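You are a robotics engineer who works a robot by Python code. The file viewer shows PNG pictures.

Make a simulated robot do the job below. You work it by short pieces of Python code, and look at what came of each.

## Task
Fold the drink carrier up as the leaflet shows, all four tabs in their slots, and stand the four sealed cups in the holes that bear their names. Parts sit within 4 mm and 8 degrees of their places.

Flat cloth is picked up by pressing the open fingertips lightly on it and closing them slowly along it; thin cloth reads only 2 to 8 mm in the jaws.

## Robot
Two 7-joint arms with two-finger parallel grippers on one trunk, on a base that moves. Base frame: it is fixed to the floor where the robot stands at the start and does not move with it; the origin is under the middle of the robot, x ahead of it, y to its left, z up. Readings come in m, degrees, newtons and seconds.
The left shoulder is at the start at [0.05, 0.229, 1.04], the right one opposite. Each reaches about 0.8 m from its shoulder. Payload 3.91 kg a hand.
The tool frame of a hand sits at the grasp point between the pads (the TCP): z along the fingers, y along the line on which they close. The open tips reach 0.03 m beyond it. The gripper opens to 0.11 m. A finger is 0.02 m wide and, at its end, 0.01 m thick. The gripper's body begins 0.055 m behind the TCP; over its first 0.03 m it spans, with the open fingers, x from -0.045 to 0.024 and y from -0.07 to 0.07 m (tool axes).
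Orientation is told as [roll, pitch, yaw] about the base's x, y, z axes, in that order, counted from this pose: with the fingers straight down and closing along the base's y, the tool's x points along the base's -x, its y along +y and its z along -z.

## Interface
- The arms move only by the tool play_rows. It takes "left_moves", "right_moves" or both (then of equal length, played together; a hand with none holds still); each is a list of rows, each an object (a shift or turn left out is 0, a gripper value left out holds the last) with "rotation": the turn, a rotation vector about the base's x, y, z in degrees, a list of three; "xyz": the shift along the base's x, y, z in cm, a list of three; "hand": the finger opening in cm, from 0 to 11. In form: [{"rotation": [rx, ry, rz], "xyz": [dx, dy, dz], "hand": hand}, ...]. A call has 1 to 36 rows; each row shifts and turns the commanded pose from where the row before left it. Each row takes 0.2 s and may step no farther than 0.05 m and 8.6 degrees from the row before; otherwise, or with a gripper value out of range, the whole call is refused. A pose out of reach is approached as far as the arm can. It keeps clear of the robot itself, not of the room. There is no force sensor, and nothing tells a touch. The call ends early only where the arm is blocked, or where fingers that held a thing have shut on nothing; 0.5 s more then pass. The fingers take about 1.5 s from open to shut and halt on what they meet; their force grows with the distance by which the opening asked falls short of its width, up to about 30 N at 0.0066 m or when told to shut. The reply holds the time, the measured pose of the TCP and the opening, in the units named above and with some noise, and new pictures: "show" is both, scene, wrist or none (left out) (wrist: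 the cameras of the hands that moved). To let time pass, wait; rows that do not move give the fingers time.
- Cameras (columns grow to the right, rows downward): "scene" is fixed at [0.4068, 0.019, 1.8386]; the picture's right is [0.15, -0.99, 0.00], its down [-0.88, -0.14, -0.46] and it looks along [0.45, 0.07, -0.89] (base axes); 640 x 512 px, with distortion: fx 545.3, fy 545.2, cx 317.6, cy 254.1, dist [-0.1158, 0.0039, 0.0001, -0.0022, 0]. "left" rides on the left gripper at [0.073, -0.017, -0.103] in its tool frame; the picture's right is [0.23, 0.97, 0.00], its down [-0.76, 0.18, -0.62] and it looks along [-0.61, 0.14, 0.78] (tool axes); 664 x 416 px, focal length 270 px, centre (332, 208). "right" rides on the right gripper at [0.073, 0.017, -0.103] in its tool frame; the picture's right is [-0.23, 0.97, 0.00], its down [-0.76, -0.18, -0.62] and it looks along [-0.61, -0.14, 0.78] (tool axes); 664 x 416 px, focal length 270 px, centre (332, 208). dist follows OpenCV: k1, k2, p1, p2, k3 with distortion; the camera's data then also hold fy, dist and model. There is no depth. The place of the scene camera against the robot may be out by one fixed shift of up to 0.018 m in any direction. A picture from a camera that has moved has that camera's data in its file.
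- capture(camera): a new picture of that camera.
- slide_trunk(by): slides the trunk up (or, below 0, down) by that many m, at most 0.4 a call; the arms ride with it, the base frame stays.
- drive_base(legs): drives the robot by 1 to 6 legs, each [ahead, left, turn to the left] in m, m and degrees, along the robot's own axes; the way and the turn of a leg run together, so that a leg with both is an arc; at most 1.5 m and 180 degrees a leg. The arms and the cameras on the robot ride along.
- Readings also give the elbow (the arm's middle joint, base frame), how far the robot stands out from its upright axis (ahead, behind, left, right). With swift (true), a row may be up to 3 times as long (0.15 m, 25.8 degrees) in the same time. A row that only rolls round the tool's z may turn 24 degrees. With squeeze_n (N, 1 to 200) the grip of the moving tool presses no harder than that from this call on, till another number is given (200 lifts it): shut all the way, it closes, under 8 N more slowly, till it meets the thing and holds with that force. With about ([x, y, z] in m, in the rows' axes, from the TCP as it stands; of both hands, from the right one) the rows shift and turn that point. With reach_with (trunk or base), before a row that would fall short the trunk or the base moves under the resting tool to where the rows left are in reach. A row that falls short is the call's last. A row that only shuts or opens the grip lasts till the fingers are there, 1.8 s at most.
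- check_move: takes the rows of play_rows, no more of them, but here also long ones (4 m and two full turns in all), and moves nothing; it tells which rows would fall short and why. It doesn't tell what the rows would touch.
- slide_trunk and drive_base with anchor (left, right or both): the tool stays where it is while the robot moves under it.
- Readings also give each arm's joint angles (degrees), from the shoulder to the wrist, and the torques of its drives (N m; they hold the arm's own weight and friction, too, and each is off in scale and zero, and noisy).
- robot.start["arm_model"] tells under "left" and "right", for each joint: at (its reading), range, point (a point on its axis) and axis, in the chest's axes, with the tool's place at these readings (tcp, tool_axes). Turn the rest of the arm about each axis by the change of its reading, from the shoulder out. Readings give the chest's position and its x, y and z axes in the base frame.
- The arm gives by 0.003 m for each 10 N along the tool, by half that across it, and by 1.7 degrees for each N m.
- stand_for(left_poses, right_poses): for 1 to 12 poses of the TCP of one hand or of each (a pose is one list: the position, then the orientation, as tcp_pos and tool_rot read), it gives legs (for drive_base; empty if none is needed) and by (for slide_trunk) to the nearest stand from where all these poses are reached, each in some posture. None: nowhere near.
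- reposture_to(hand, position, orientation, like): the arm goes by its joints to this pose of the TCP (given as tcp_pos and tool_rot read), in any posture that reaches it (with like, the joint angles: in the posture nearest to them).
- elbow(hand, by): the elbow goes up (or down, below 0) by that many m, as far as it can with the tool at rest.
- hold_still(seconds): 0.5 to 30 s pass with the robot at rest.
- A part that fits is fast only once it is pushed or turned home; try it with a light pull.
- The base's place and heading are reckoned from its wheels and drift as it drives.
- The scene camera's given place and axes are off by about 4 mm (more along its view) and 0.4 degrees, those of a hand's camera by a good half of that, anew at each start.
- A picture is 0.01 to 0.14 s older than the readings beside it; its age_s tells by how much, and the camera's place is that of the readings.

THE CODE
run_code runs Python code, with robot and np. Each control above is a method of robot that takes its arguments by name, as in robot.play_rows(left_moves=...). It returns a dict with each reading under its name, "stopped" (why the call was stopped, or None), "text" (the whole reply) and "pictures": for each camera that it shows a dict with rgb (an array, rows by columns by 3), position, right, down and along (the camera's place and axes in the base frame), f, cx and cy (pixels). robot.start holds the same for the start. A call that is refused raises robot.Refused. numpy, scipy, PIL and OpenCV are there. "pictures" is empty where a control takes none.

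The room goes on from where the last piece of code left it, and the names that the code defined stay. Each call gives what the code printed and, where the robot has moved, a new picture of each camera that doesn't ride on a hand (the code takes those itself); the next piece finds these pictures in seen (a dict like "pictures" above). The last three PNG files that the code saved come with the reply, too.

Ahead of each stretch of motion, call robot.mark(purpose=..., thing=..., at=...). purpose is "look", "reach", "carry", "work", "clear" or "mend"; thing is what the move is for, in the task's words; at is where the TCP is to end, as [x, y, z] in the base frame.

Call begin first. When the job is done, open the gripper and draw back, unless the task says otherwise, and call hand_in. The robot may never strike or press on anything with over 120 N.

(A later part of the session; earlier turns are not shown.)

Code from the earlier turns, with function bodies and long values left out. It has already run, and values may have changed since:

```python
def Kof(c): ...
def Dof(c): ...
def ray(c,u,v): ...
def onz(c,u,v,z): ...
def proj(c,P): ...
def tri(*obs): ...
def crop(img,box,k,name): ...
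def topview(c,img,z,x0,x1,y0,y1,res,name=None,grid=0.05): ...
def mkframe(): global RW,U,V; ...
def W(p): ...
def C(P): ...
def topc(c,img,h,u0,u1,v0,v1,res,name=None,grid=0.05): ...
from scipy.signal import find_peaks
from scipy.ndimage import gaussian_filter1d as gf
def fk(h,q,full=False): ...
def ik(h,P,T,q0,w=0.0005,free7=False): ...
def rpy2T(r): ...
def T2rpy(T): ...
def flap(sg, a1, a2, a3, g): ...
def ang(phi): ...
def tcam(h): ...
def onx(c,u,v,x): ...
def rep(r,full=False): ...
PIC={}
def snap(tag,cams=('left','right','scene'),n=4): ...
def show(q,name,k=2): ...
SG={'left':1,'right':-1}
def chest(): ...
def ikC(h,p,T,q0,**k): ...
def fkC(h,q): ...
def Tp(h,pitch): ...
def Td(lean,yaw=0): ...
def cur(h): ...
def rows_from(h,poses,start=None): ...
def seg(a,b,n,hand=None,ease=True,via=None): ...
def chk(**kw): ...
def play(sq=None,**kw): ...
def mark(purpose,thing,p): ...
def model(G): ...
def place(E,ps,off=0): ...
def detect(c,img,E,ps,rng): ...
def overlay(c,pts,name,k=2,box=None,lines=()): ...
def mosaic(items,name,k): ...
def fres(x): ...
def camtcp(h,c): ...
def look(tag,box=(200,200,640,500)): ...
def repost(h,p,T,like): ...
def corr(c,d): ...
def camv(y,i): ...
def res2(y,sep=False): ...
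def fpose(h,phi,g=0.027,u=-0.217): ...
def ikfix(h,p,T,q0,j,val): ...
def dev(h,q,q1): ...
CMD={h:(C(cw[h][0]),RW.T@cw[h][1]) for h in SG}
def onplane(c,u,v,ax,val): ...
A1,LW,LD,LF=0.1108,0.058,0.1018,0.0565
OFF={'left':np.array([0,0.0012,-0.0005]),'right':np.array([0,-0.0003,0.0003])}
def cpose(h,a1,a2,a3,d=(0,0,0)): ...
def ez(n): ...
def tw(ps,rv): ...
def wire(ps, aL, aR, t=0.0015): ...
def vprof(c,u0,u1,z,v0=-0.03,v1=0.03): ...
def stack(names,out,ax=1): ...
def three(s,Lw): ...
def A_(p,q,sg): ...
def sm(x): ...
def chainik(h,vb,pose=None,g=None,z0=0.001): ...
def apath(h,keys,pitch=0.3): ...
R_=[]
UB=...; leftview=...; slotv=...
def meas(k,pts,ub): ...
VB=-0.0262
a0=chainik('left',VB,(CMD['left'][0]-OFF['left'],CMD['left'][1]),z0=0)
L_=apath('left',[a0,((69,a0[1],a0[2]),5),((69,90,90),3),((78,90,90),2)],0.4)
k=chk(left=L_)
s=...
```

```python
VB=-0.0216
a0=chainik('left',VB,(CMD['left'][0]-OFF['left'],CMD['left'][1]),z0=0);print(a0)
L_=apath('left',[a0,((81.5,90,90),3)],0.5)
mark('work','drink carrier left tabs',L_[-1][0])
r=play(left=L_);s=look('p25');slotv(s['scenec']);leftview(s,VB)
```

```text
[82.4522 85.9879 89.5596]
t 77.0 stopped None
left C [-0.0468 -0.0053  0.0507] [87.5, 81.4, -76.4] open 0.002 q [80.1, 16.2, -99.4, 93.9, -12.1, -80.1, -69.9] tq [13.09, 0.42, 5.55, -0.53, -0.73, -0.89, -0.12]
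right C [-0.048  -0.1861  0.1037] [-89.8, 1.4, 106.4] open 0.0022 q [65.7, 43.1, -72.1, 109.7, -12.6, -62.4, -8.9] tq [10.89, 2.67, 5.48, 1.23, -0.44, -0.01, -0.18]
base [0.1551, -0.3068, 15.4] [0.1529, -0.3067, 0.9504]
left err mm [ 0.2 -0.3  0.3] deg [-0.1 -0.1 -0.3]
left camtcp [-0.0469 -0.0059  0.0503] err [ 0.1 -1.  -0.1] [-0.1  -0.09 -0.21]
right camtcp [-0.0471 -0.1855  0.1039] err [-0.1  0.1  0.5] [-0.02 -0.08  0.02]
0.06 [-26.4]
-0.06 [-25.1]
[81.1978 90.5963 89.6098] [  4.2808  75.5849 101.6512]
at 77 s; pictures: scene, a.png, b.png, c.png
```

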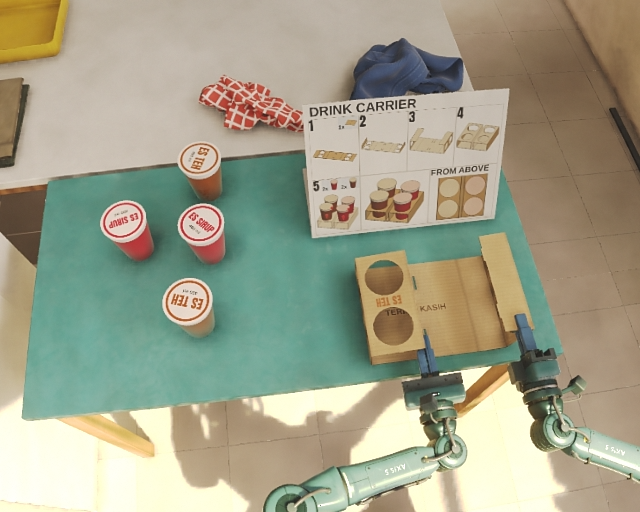

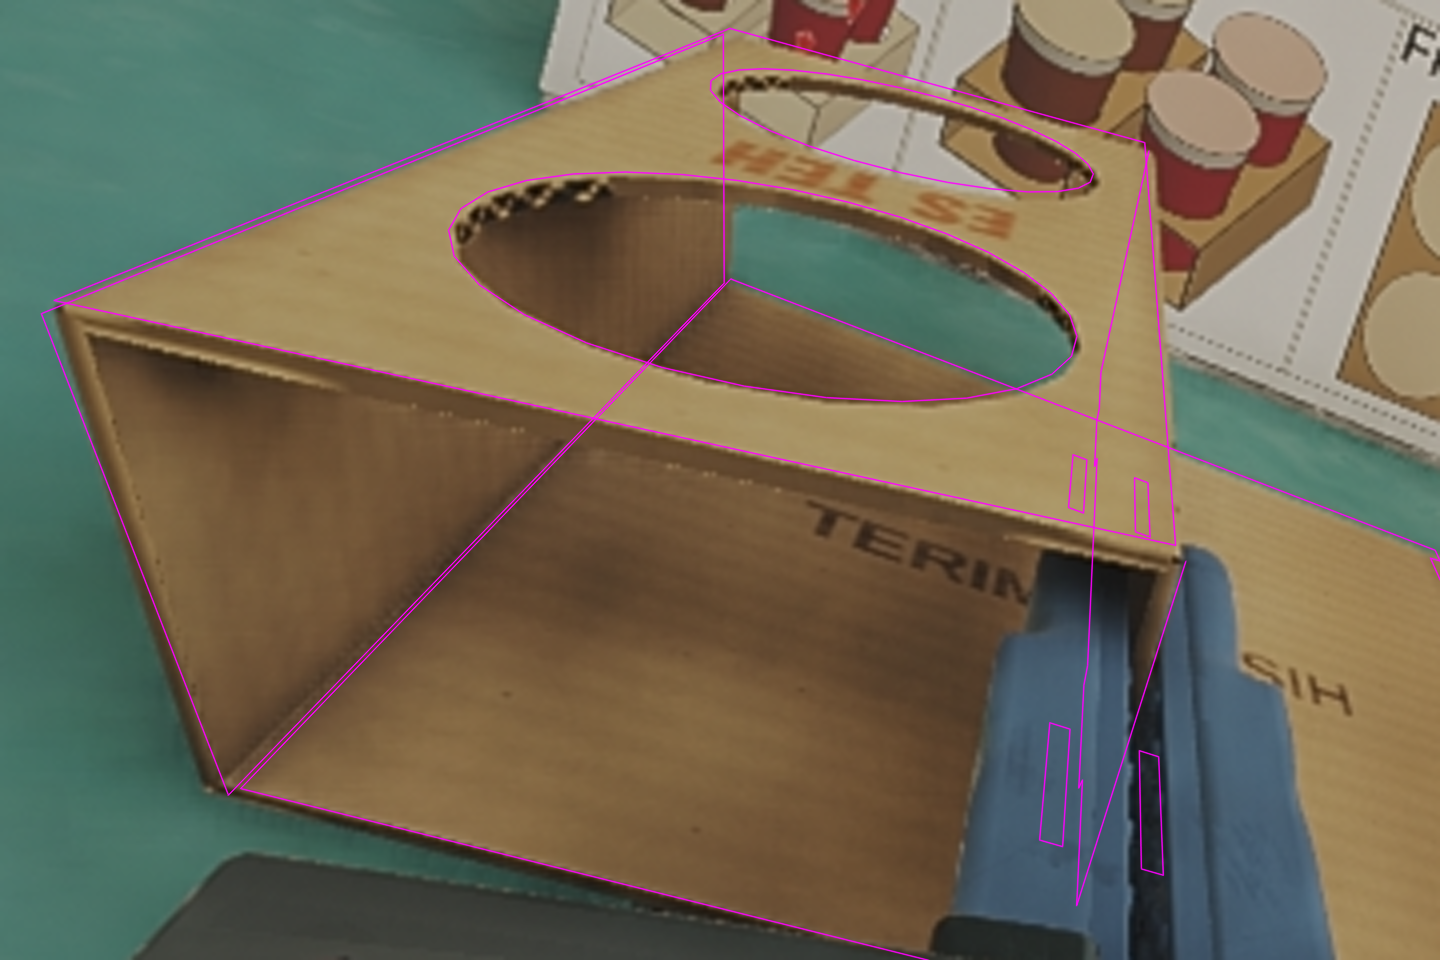

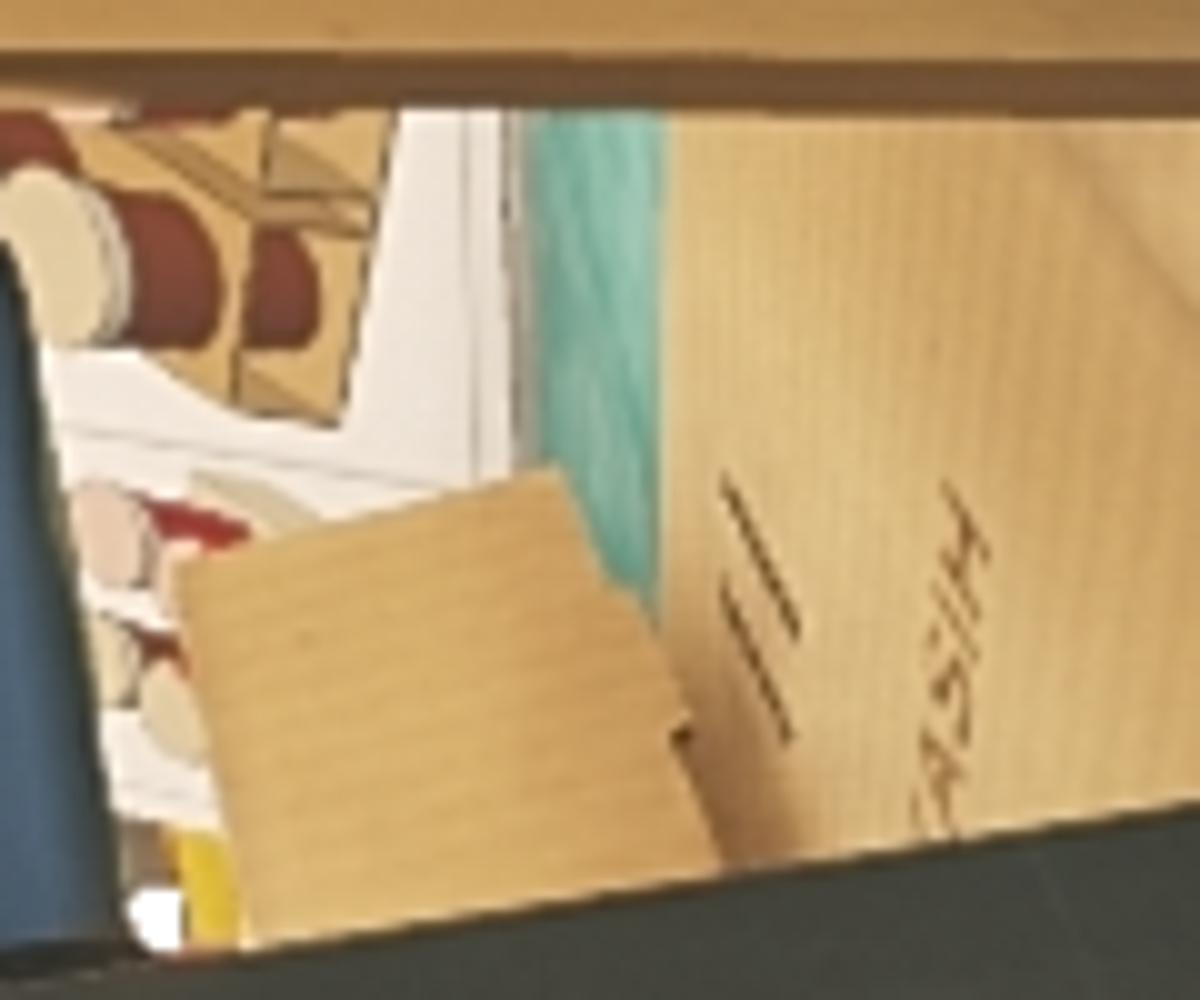

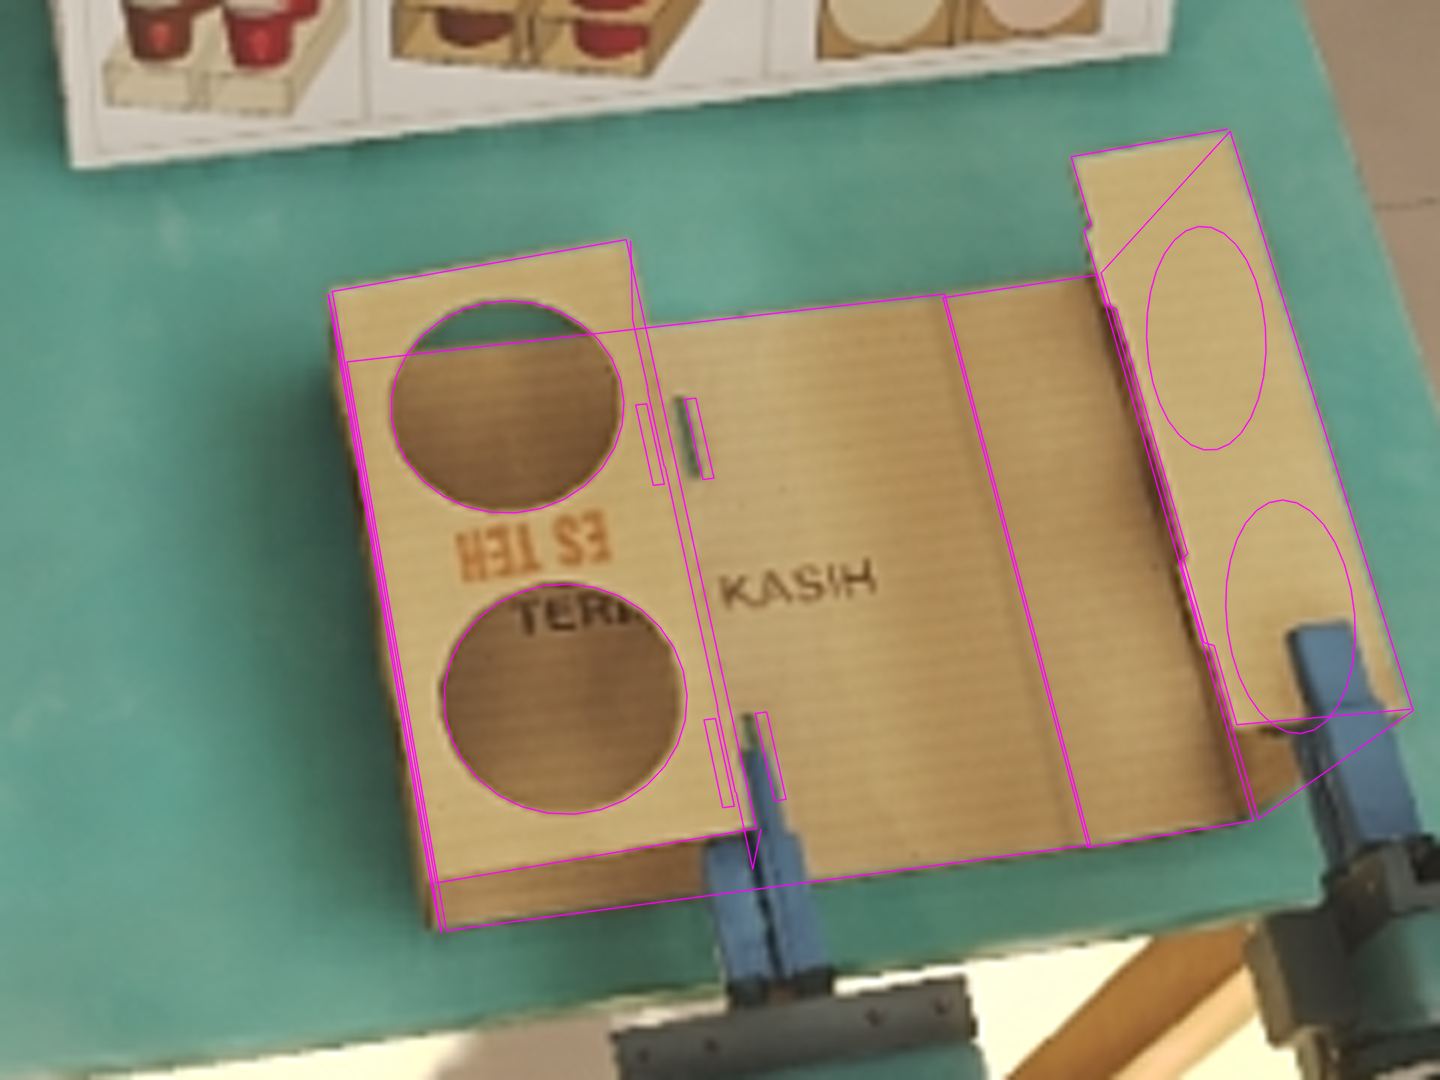

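```python
VB=-0.0172
a0=chainik('right',VB,camtcp('right',s['right']),z0=0);print(a0)
def apath(h,keys,pitch=0.3,dz=-0.0005):
    out=[];a=np.array(keys[0],float)
    for b,n in keys[1:]:
        b=np.array(b,float)
        for e in ez(n): out.append(tw(cpose(h,*(a+(b-a)*e),(0,VB,dz)),[0,pitch,0]))
        a=b
    return out
R_=apath('right',[a0,((0,a0[0]+a0[1],a0[2]),1),((0,a0[0]+a0[1],90),3),((0,90,90),3)],0.7,-0.0025)
print(CMD['right'][0],np.array([p[0] for p in R_]))
k=chk(right=R_)
if 'every row' in k['text']:
    mark('work','drink carrier right side',R_[-1][0])
    r=play(right=R_);s=look('p26');slotv(s['scenec']);leftview(s,VB)
```

```text
[  5.1767  72.1194 104.2208]
[-0.047  -0.1855  0.1035] [[-0.047  -0.186   0.097 ]
 [-0.047  -0.186   0.0987]
 [-0.047  -0.1862  0.101 ]
 [-0.047  -0.1865  0.1026]
 [-0.047  -0.1797  0.1024]
 [-0.047  -0.1703  0.1014]
 [-0.047  -0.1636  0.1001]]
every row is in reach
t 78.9 stopped None
left C [-0.048  -0.0057  0.0496] [87.4, 81.4, -76.4] open 0.002 q [80.2, 16.1, -99.3, 93.7, -11.9, -80.1, -70.0] tq [13.35, -0.01, 5.62, 0.13, -0.8, -0.65, -0.12]
right C [-0.0466 -0.1644  0.1023] [-89.6, 0.3, 106.2] open 0.0022 q [66.1, 39.5, -73.0, 108.7, -13.3, -64.9, -8.1] tq [10.15, 1.84, 4.04, 1.52, 0.09, -0.01, -0.18]
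base [0.1551, -0.3068, 15.4] [0.1543, -0.3064, 0.9507]
right err mm [ 0.4 -0.8  2.2] deg [-0.3 -0.3 -0.1]
left camtcp [-0.0469 -0.0057  0.0504] err [ 0.1 -0.7  0.1] [-0.05 -0.16 -0.13]
right camtcp [-0.0467 -0.1633  0.1015] err [0.3 0.3 1.4] [-0.3  -0.33 -0.06]
0.06 [4.4]
-0.06 [-23.5]
[85.2779 86.7281 89.4426] [-0.1604 90.1722 90.2909]
at 79 s; pictures: scene, a.png, b.png, c.png
```

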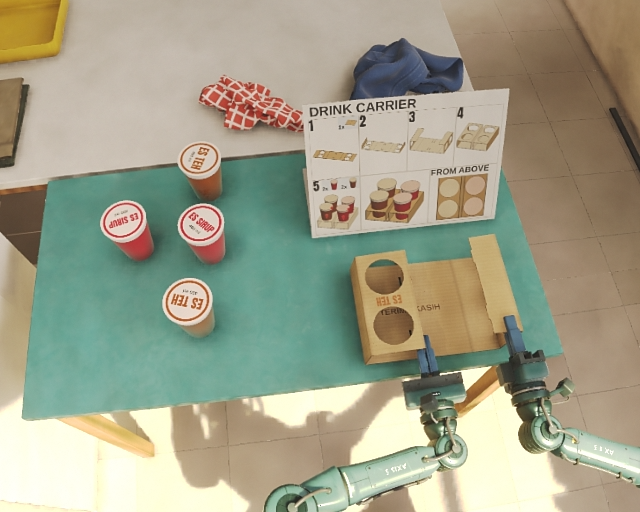

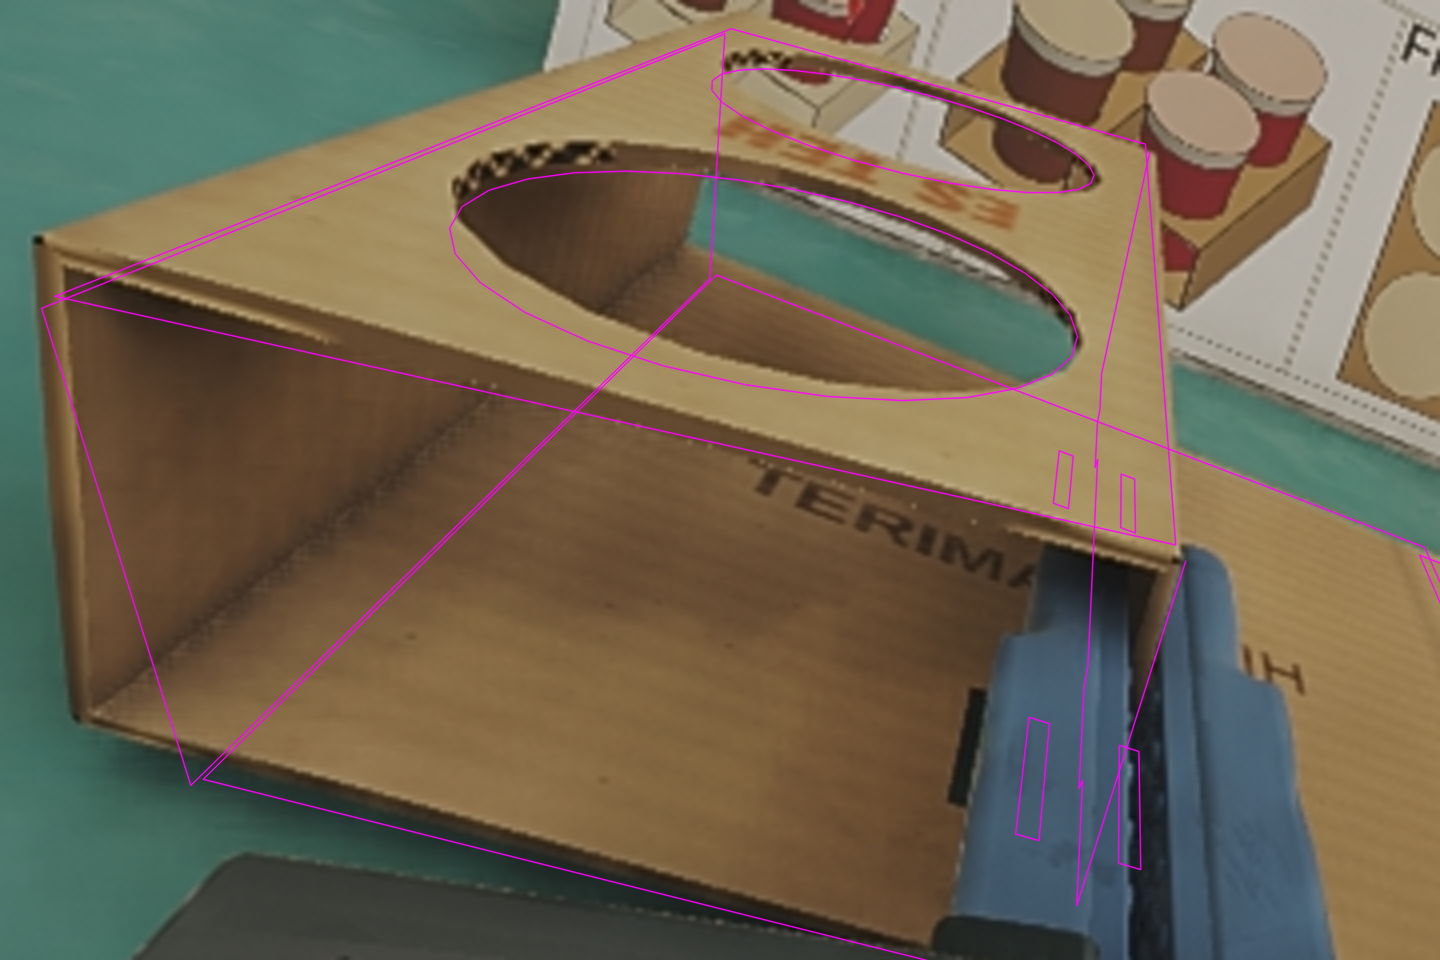

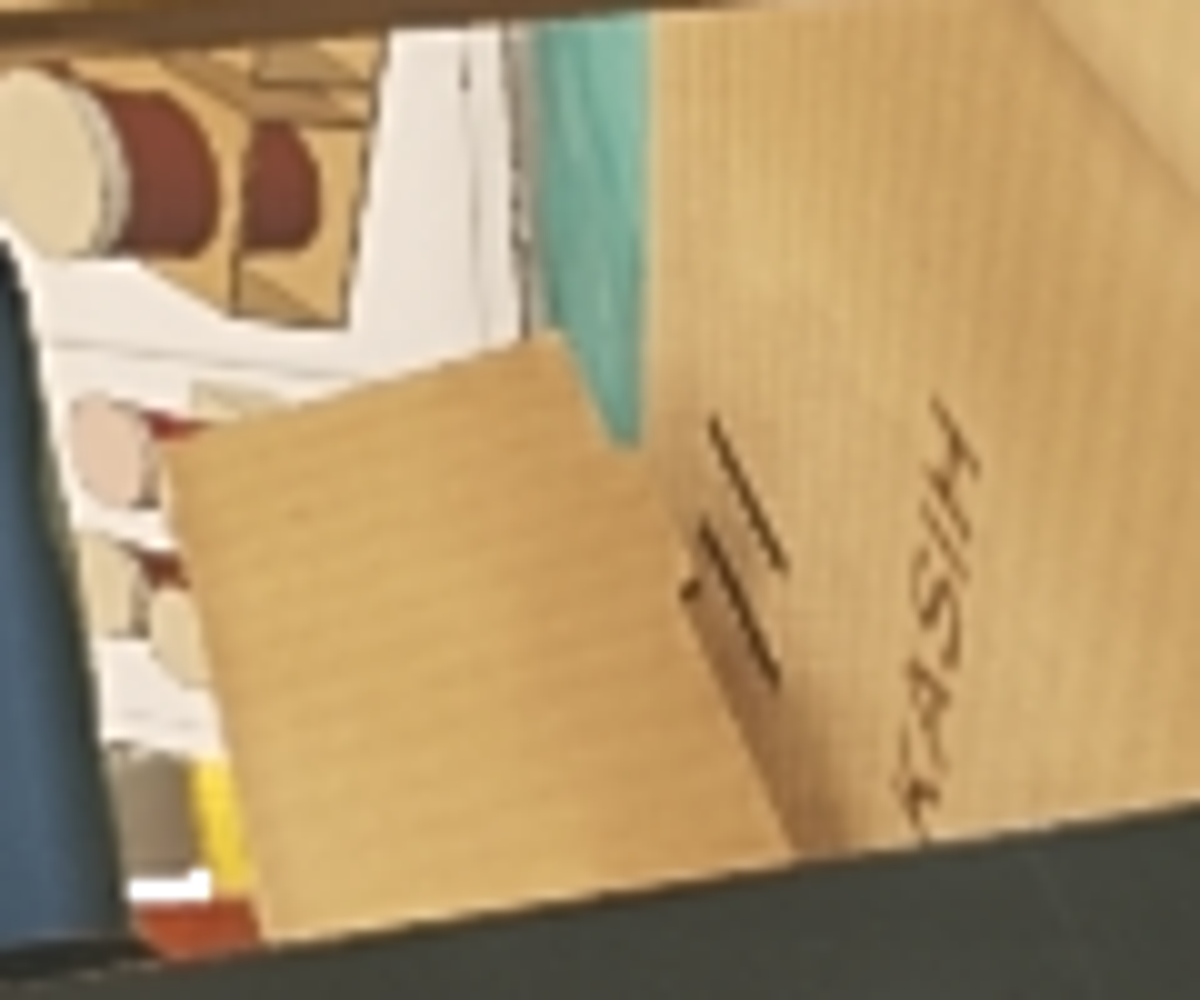

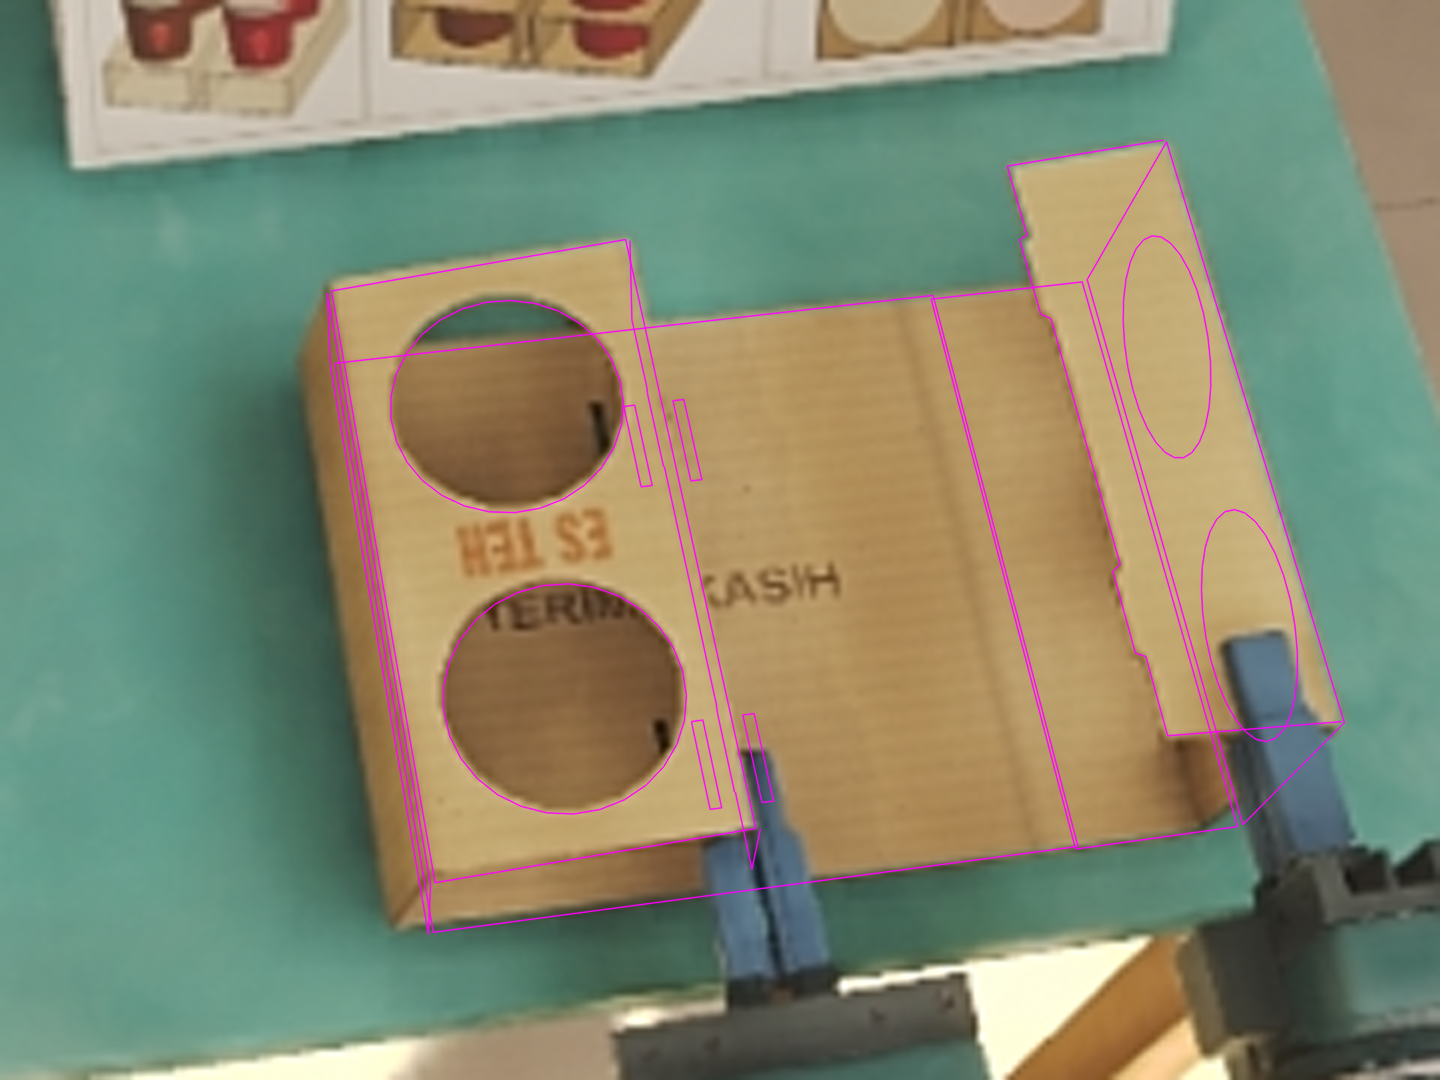

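```python
meas('p24',[(1168,565),(74,322),(214,783)],0.0592)
meas('p25',[(1168,565),(73,319),(214,783)],0.0592)
meas('p26',[(1168,565),(50,251),(84,714)],0.0592)
def rel(a):
    b=np.radians(np.cumsum(a));d=np.c_[np.cos(b),np.sin(b)];tip=np.array([A1,0])+LW*d[0]+LD*d[1]+0.0595*d[2]
    n=np.array([d[2,1],-d[2,0]])
    return 'tip v %.1f h %.1f  tilt %.1f | plane to own %.1f far %.1f'%(tip[0]*1e3,tip[1]*1e3-1.5,270-sum(a),(tip-[.009,0])@n*1e3,(tip-[-.009,0])@n*1e3)
for n,a in dict(p12=(83.7,88,90.1),p13=(91.3,86.3,90),p15=(98.5,82.5,81),p16=(97.5,80.3,79.8),p19=(81.2,89.6,90),p20=(88.7,89.3,90),p22=(88.2,88.8,89.6),p23=(90.4,78.8,87.9)).items(): print(n,rel(a))
c=s['rightc'];show(s['right'],'b.png');show(s['left'],'a.png')
```

```text
p24 [-3.  76.3 96.4 56.7 88.1  0.6] len 0.1013 0.0566 wall 81.6 a2 87.2 a3 89.2
p25 [-2.7 70.9 97.2 57.5 92.2  1.1] len 0.1008 0.0566 wall 84.9 a2 87.4 a3 89.0
p26 [ -2.5  70.9  98.4  63.3 105.1   7.3] len 0.1011 0.0564 wall 96.9 a2 78.8 a3 85.8
p12 tip v 7.9 h 12.0  tilt 8.2 | plane to own 3.0 far -14.9
p13 tip v 5.3 h 1.3  tilt 2.4 | plane to own 3.8 far -14.2
p15 tip v -7.8 h -4.8  tilt 8.0 | plane to own 16.2 far -1.6
p16 tip v -11.3 h 1.8  tilt 12.4 | plane to own 20.5 far 2.9
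p19 tip v 9.7 h 13.4  tilt 9.2 | plane to own 1.7 far -16.1
p20 tip v 8.3 h 0.6  tilt 2.0 | plane to own 0.8 far -17.2
p22 tip v 7.4 h 2.4  tilt 3.4 | plane to own 1.8 far -16.2
p23 tip v -2.9 h 17.6  tilt 12.9 | plane to own 15.8 far -1.7
at 79 s; pictures: b.png, a.png
```

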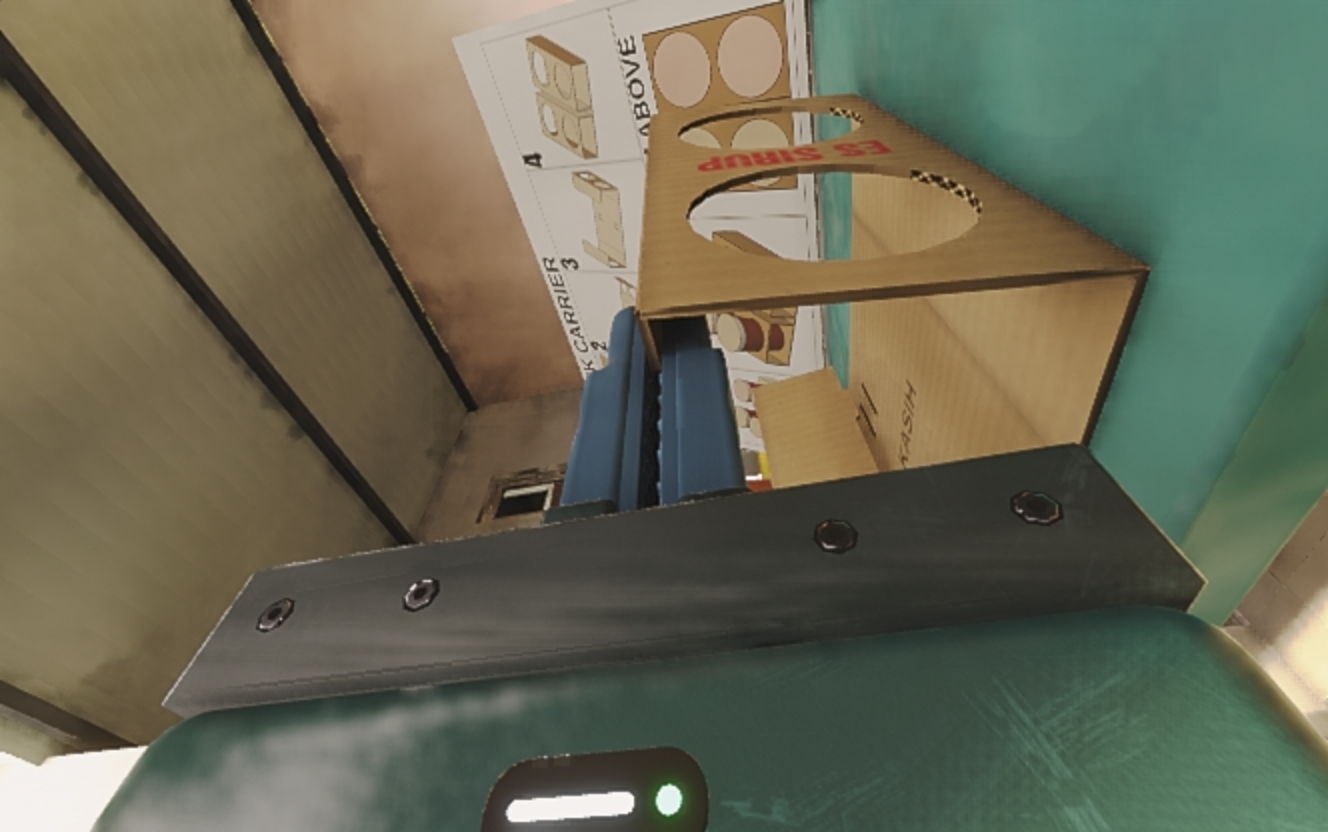

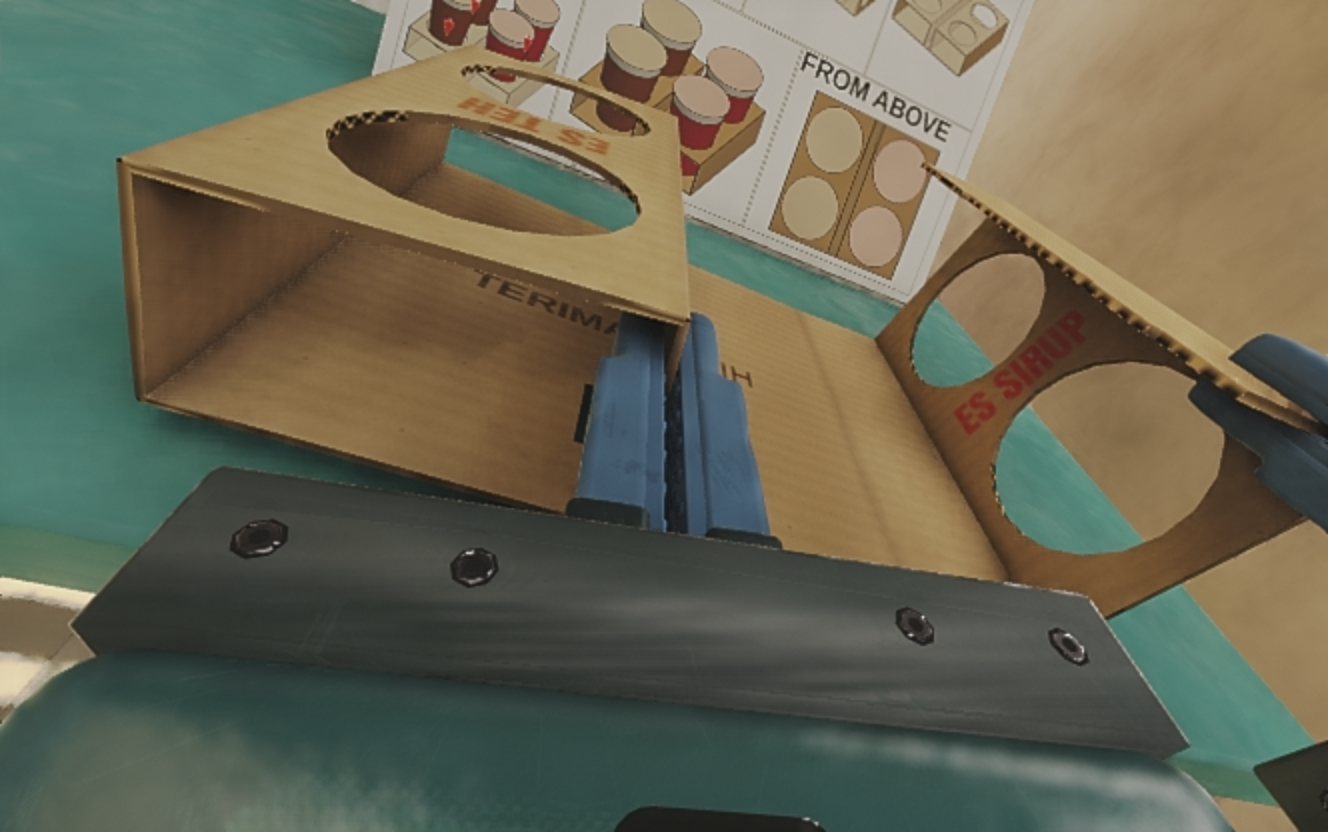

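```python
VB=-0.005
aR=chainik('right',VB,camtcp('right',s['right']),z0=0);print(aR)
R_=apath('right',[(0,83.3,97),((0,83.3,97),1),((0,83.3,90),2),((0,90,90),3)],0.8,-0.004)
aL=chainik('left',VB,(CMD['left'][0]-OFF['left'],CMD['left'][1]),z0=0);print(aL)
L_=apath('left',[aL,((22,80,86),13),((20,90,104),6)],0.3)
R_=R_+[R_[-1]]*(len(L_)-len(R_))
k=chk(left=L_,right=R_)
if 'every row' in k['text']:
    mark('mend','drink carrier left side',L_[-1][0])
    r=play(left=L_,right=R_);s=look('p27');o=slotv(s['scenec']);vb=np.mean(o);print(vb)
    aL,aR=[chainik(h,vb,camtcp(h,s[h]),z0=0) for h in SG];print(aL,aR,rel(aL))
    Lw=wire(np.array([UB-0.001,vb,0.0,0,0,0]),aL,aR);overlay(s['leftc'],[],'a.png',2,None,Lw);overlay(s['rightc'],[],'b.png',2,None,Lw);overlay(s['scenec'],[],'c.png',6,(300,210,540,390),Lw)
```

```text
[ 0.5622 82.5652 97.1753]
[97.943  73.6033 89.9533]
every row is in reach
t 83.0 stopped None
left C [-0.0482  0.1085  0.1038] [89.6, 33.7, -74.3] open 0.002 q [72.6, 37.2, -80.6, 108.5, -12.1, -70.2, -37.2] tq [11.58, 1.61, 5.2, 0.22, -0.42, -0.6, -0.19]
right C [-0.0482 -0.151   0.1012] [-89.7, 0.3, 106.4] open 0.0022 q [66.1, 37.4, -72.9, 108.2, -13.4, -66.0, -8.9] tq [8.88, 1.24, 3.52, 0.99, 0.41, -0.08, -0.06]
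base [0.1551, -0.3069, 15.4] [0.1531, -0.3068, 0.9499]
left err mm [-1.2 -0.1  1. ] deg [-0.3  0.  -0.4]
right err mm [-1.2  0.4  2.6] deg [-0.3 -0.5  0.1]
left camtcp [-0.0477  0.1085  0.1022] err [-0.7 -0.2 -0.6] [-0.16 -0.05 -0.39]
right camtcp [-0.047  -0.1506  0.102 ] err [-0.   0.8  3.4] [-0.41 -0.44  0.25]
0.06 [-9.3  8.5]
-0.06 [-9.   8.9]
-0.00022499999999742518
[ 20.2441  91.9373 101.6601] [ 0.4448 87.1248 92.8426] tip v 77.4 h 79.7  tilt 56.2 | plane to own 29.4 far 19.3
at 83 s; pictures: scene, a.png, b.png, c.png
```

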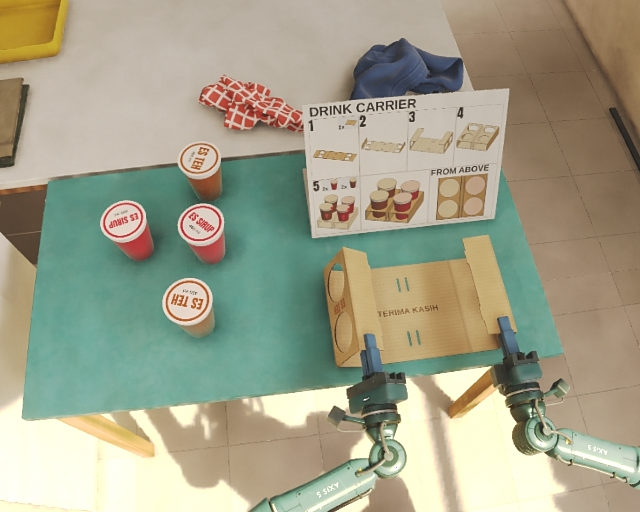

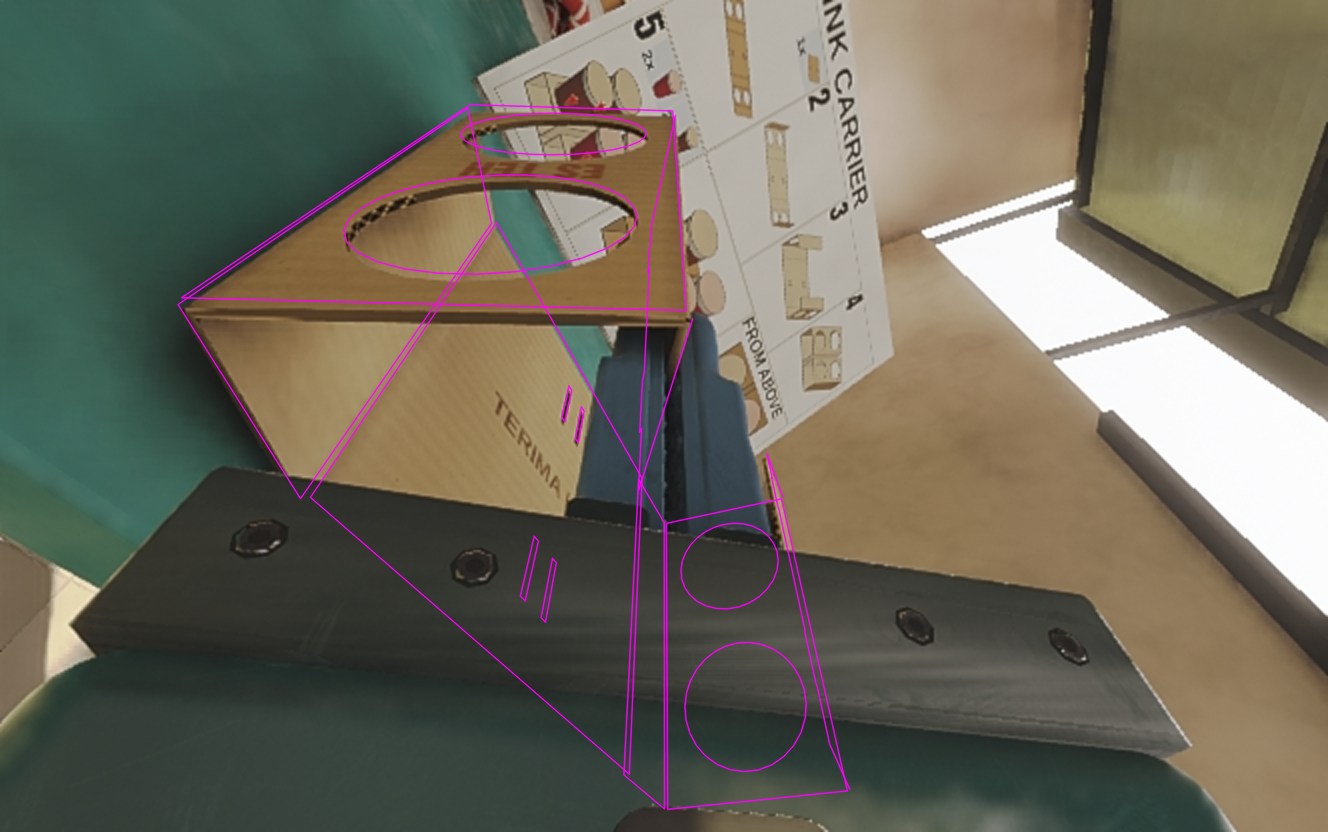

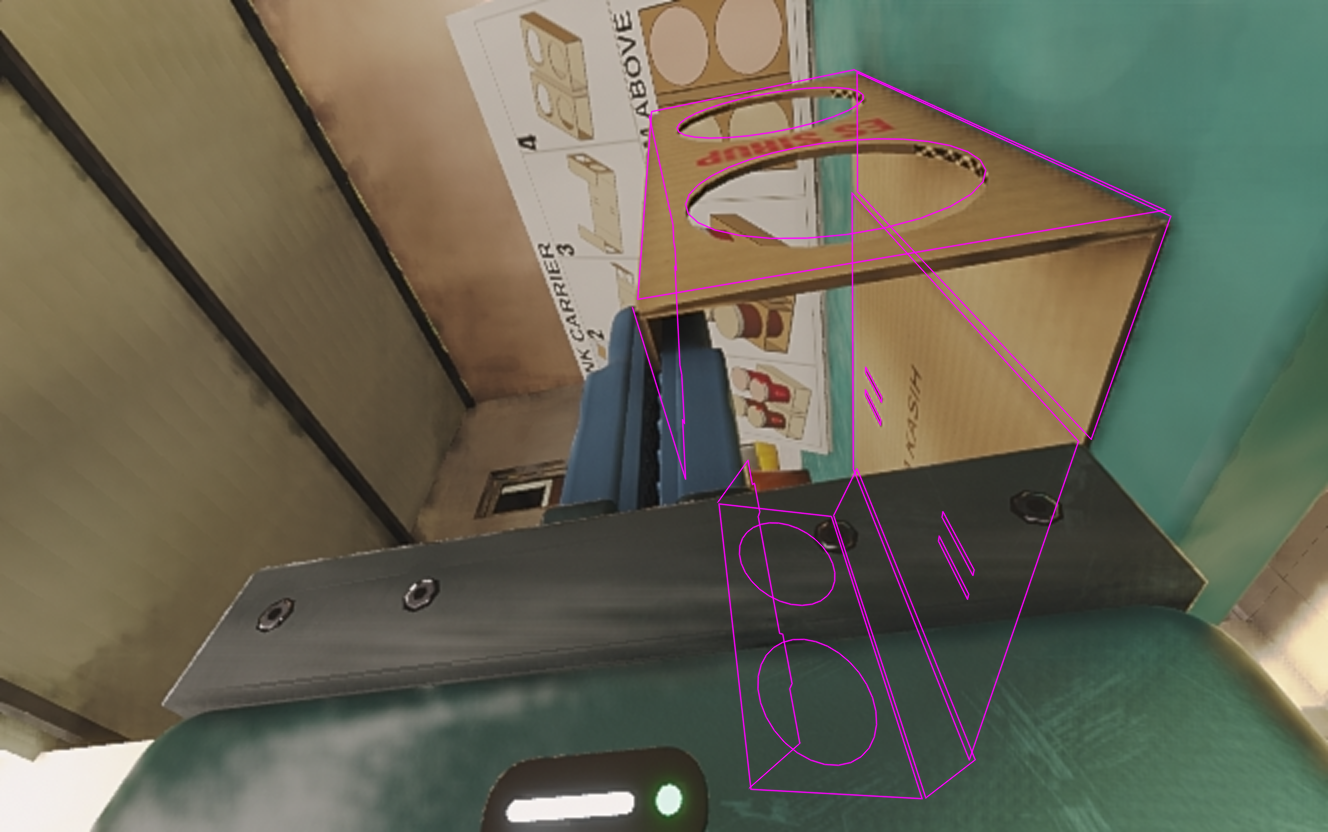

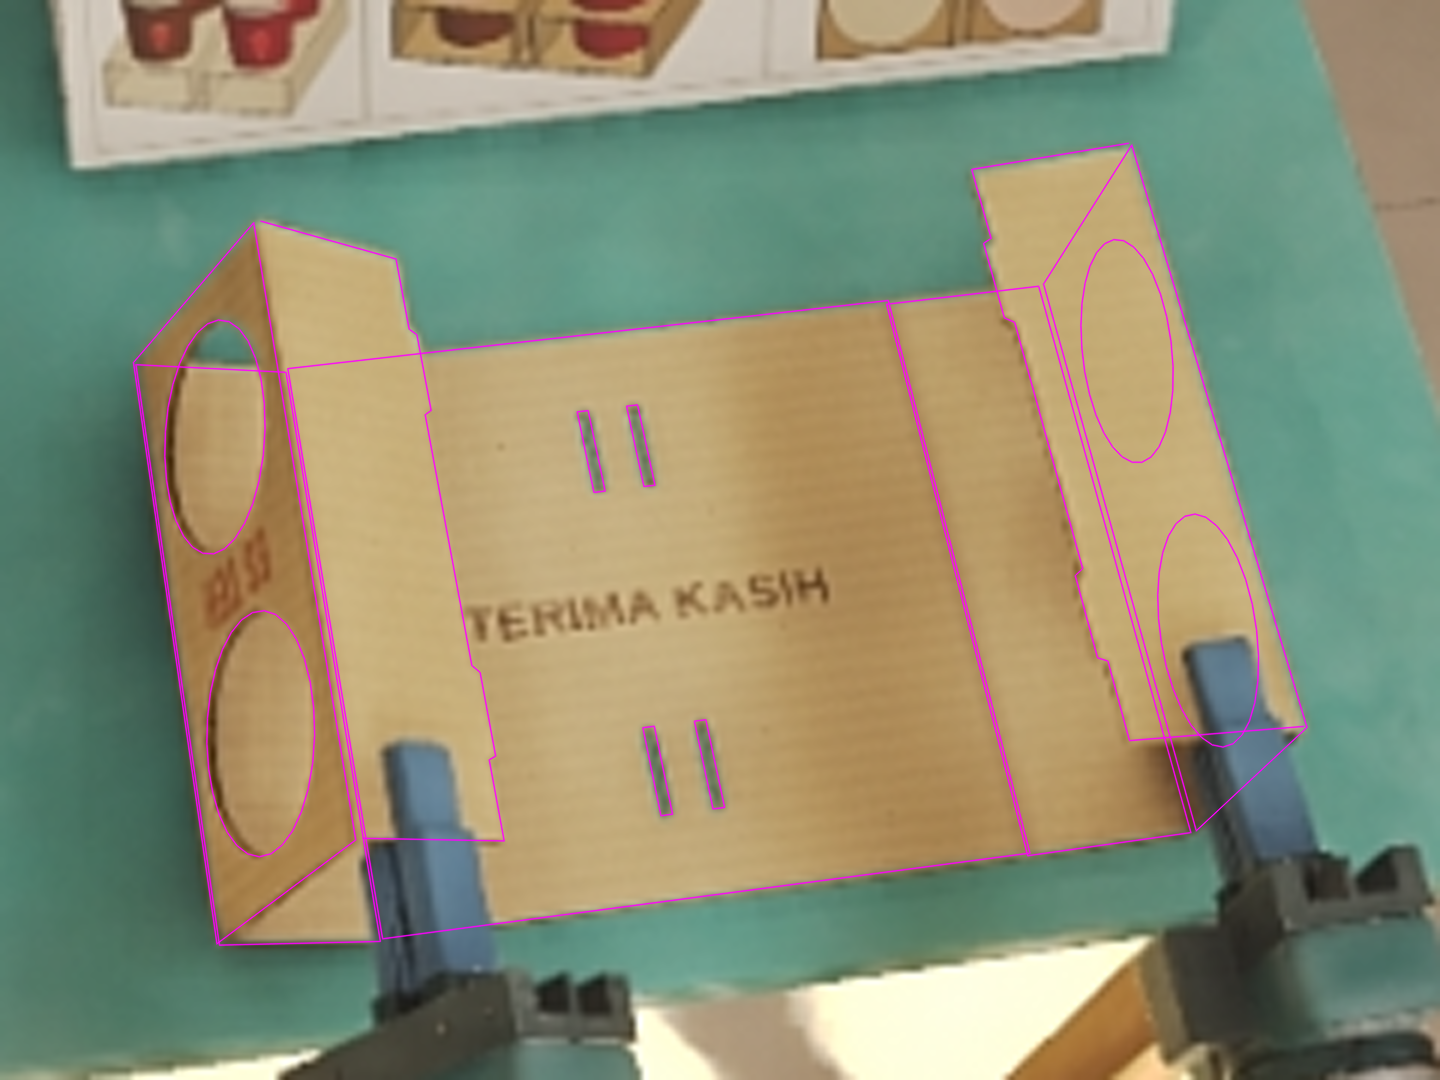

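```python
from scipy.optimize import brentq
VB=-0.0002
def own(a):
    b=np.radians(np.cumsum(a));d=np.c_[np.cos(b),np.sin(b)];tip=np.array([A1,0])+LW*d[0]+LD*d[1]+0.0595*d[2]
    return (tip-[.009,0])@np.array([d[2,1],-d[2,0]])
def aimed(dl,a2max,a3max,off=0.0):
    f=lambda t:(270-dl-(90+(a2max-90)*t)-(90+(a3max-90)*t),90+(a2max-90)*t,90+(a3max-90)*t)
    return f(1 if own(f(1))>off else brentq(lambda t:own(f(t))-off,-0.2,1))
AS=[aimed(56-53*e,91.5,103,-0.0003) for e in ez(14)]
for a in AS: print(np.round(a,1),rel(a))
L_=[tw(cpose('left',*a,(0,VB,-0.0003)),[0,0.4,0.2]) for a in AS]
k=chk(left=L_)
if 'every row' in k['text']:
    mark('work','drink carrier left tabs',L_[-1][0])
    r=play(left=L_);s=look('p28');slotv(s['scenec']);leftview(s,VB)
```

```text
[ 21.8  91.5 103. ] tip v 76.5 h 78.3  tilt 53.7 | plane to own 24.4 far 13.8
[ 24.8  91.5 103. ] tip v 72.4 h 76.4  tilt 50.7 | plane to own 20.3 far 8.9
[ 28.3  91.5 103. ] tip v 67.6 h 73.9  tilt 47.2 | plane to own 15.5 far 3.3
[ 32.3  91.5 103. ] tip v 62.4 h 70.7  tilt 43.2 | plane to own 10.4 far -2.7
[ 36.7  91.5 103. ] tip v 57.1 h 66.8  tilt 38.8 | plane to own 5.3 far -8.7
[ 41.3  91.5 103. ] tip v 51.8 h 62.3  tilt 34.2 | plane to own 0.5 far -14.4
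[ 48.8  91.2 100.5] tip v 41.8 h 55.8  tilt 29.5 | plane to own -0.3 far -16.0
[56.5 90.9 97.8] tip v 32.0 h 47.7  tilt 24.8 | plane to own -0.3 far -16.6
[63.8 90.6 95.4] tip v 24.1 h 38.7  tilt 20.2 | plane to own -0.3 far -17.2
[70.3 90.4 93.5] tip v 18.1 h 29.6  tilt 15.8 | plane to own -0.3 far -17.6
[75.8 90.2 92.1] tip v 14.0 h 21.0  tilt 11.8 | plane to own -0.3 far -17.9
[80.4 90.1 91.2] tip v 11.5 h 13.5  tilt 8.3 | plane to own -0.3 far -18.1
[84.  90.1 90.6] tip v 10.1 h 7.4  tilt 5.3 | plane to own -0.3 far -18.2
[86.6 90.  90.4] tip v 9.5 h 3.0  tilt 3.0 | plane to own -0.3 far -18.3
every row is in reach
t 86.2 stopped None
left C [-0.0474  0.0115  0.044 ] [86.1, 86.8, -77.5] open 0.002 q [79.8, 18.8, -100.4, 95.3, -13.2, -79.6, -74.1] tq [12.82, 0.6, 5.69, -0.71, -0.72, -0.8, -0.05]
right C [-0.048  -0.1511  0.1011] [-89.7, 0.2, 106.3] open 0.0022 q [66.0, 37.3, -72.9, 108.0, -13.6, -66.2, -8.8] tq [8.67, 1.11, 3.52, 1.09, 0.41, -0.03, -0.04]
base [0.1551, -0.3068, 15.4] [0.1527, -0.3063, 0.9497]
left err mm [-0.4 -1.   2.1] deg [-0.2 -0.2 -0.1]
left camtcp [-0.0467  0.0116  0.0432] err [ 0.3 -0.9  1.3] [-0.06 -0.16 -0.23]
right camtcp [-0.0463 -0.1505  0.1025] err [0.7 0.9 3.9] [-0.34 -0.39  0.06]
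0.06 [-9.]
-0.06 [-7.9]
[86.3334 89.7002 90.9031] [ 0.9182 86.7086 92.7162]
at 86 s; pictures: scene, a.png, b.png, c.png
```

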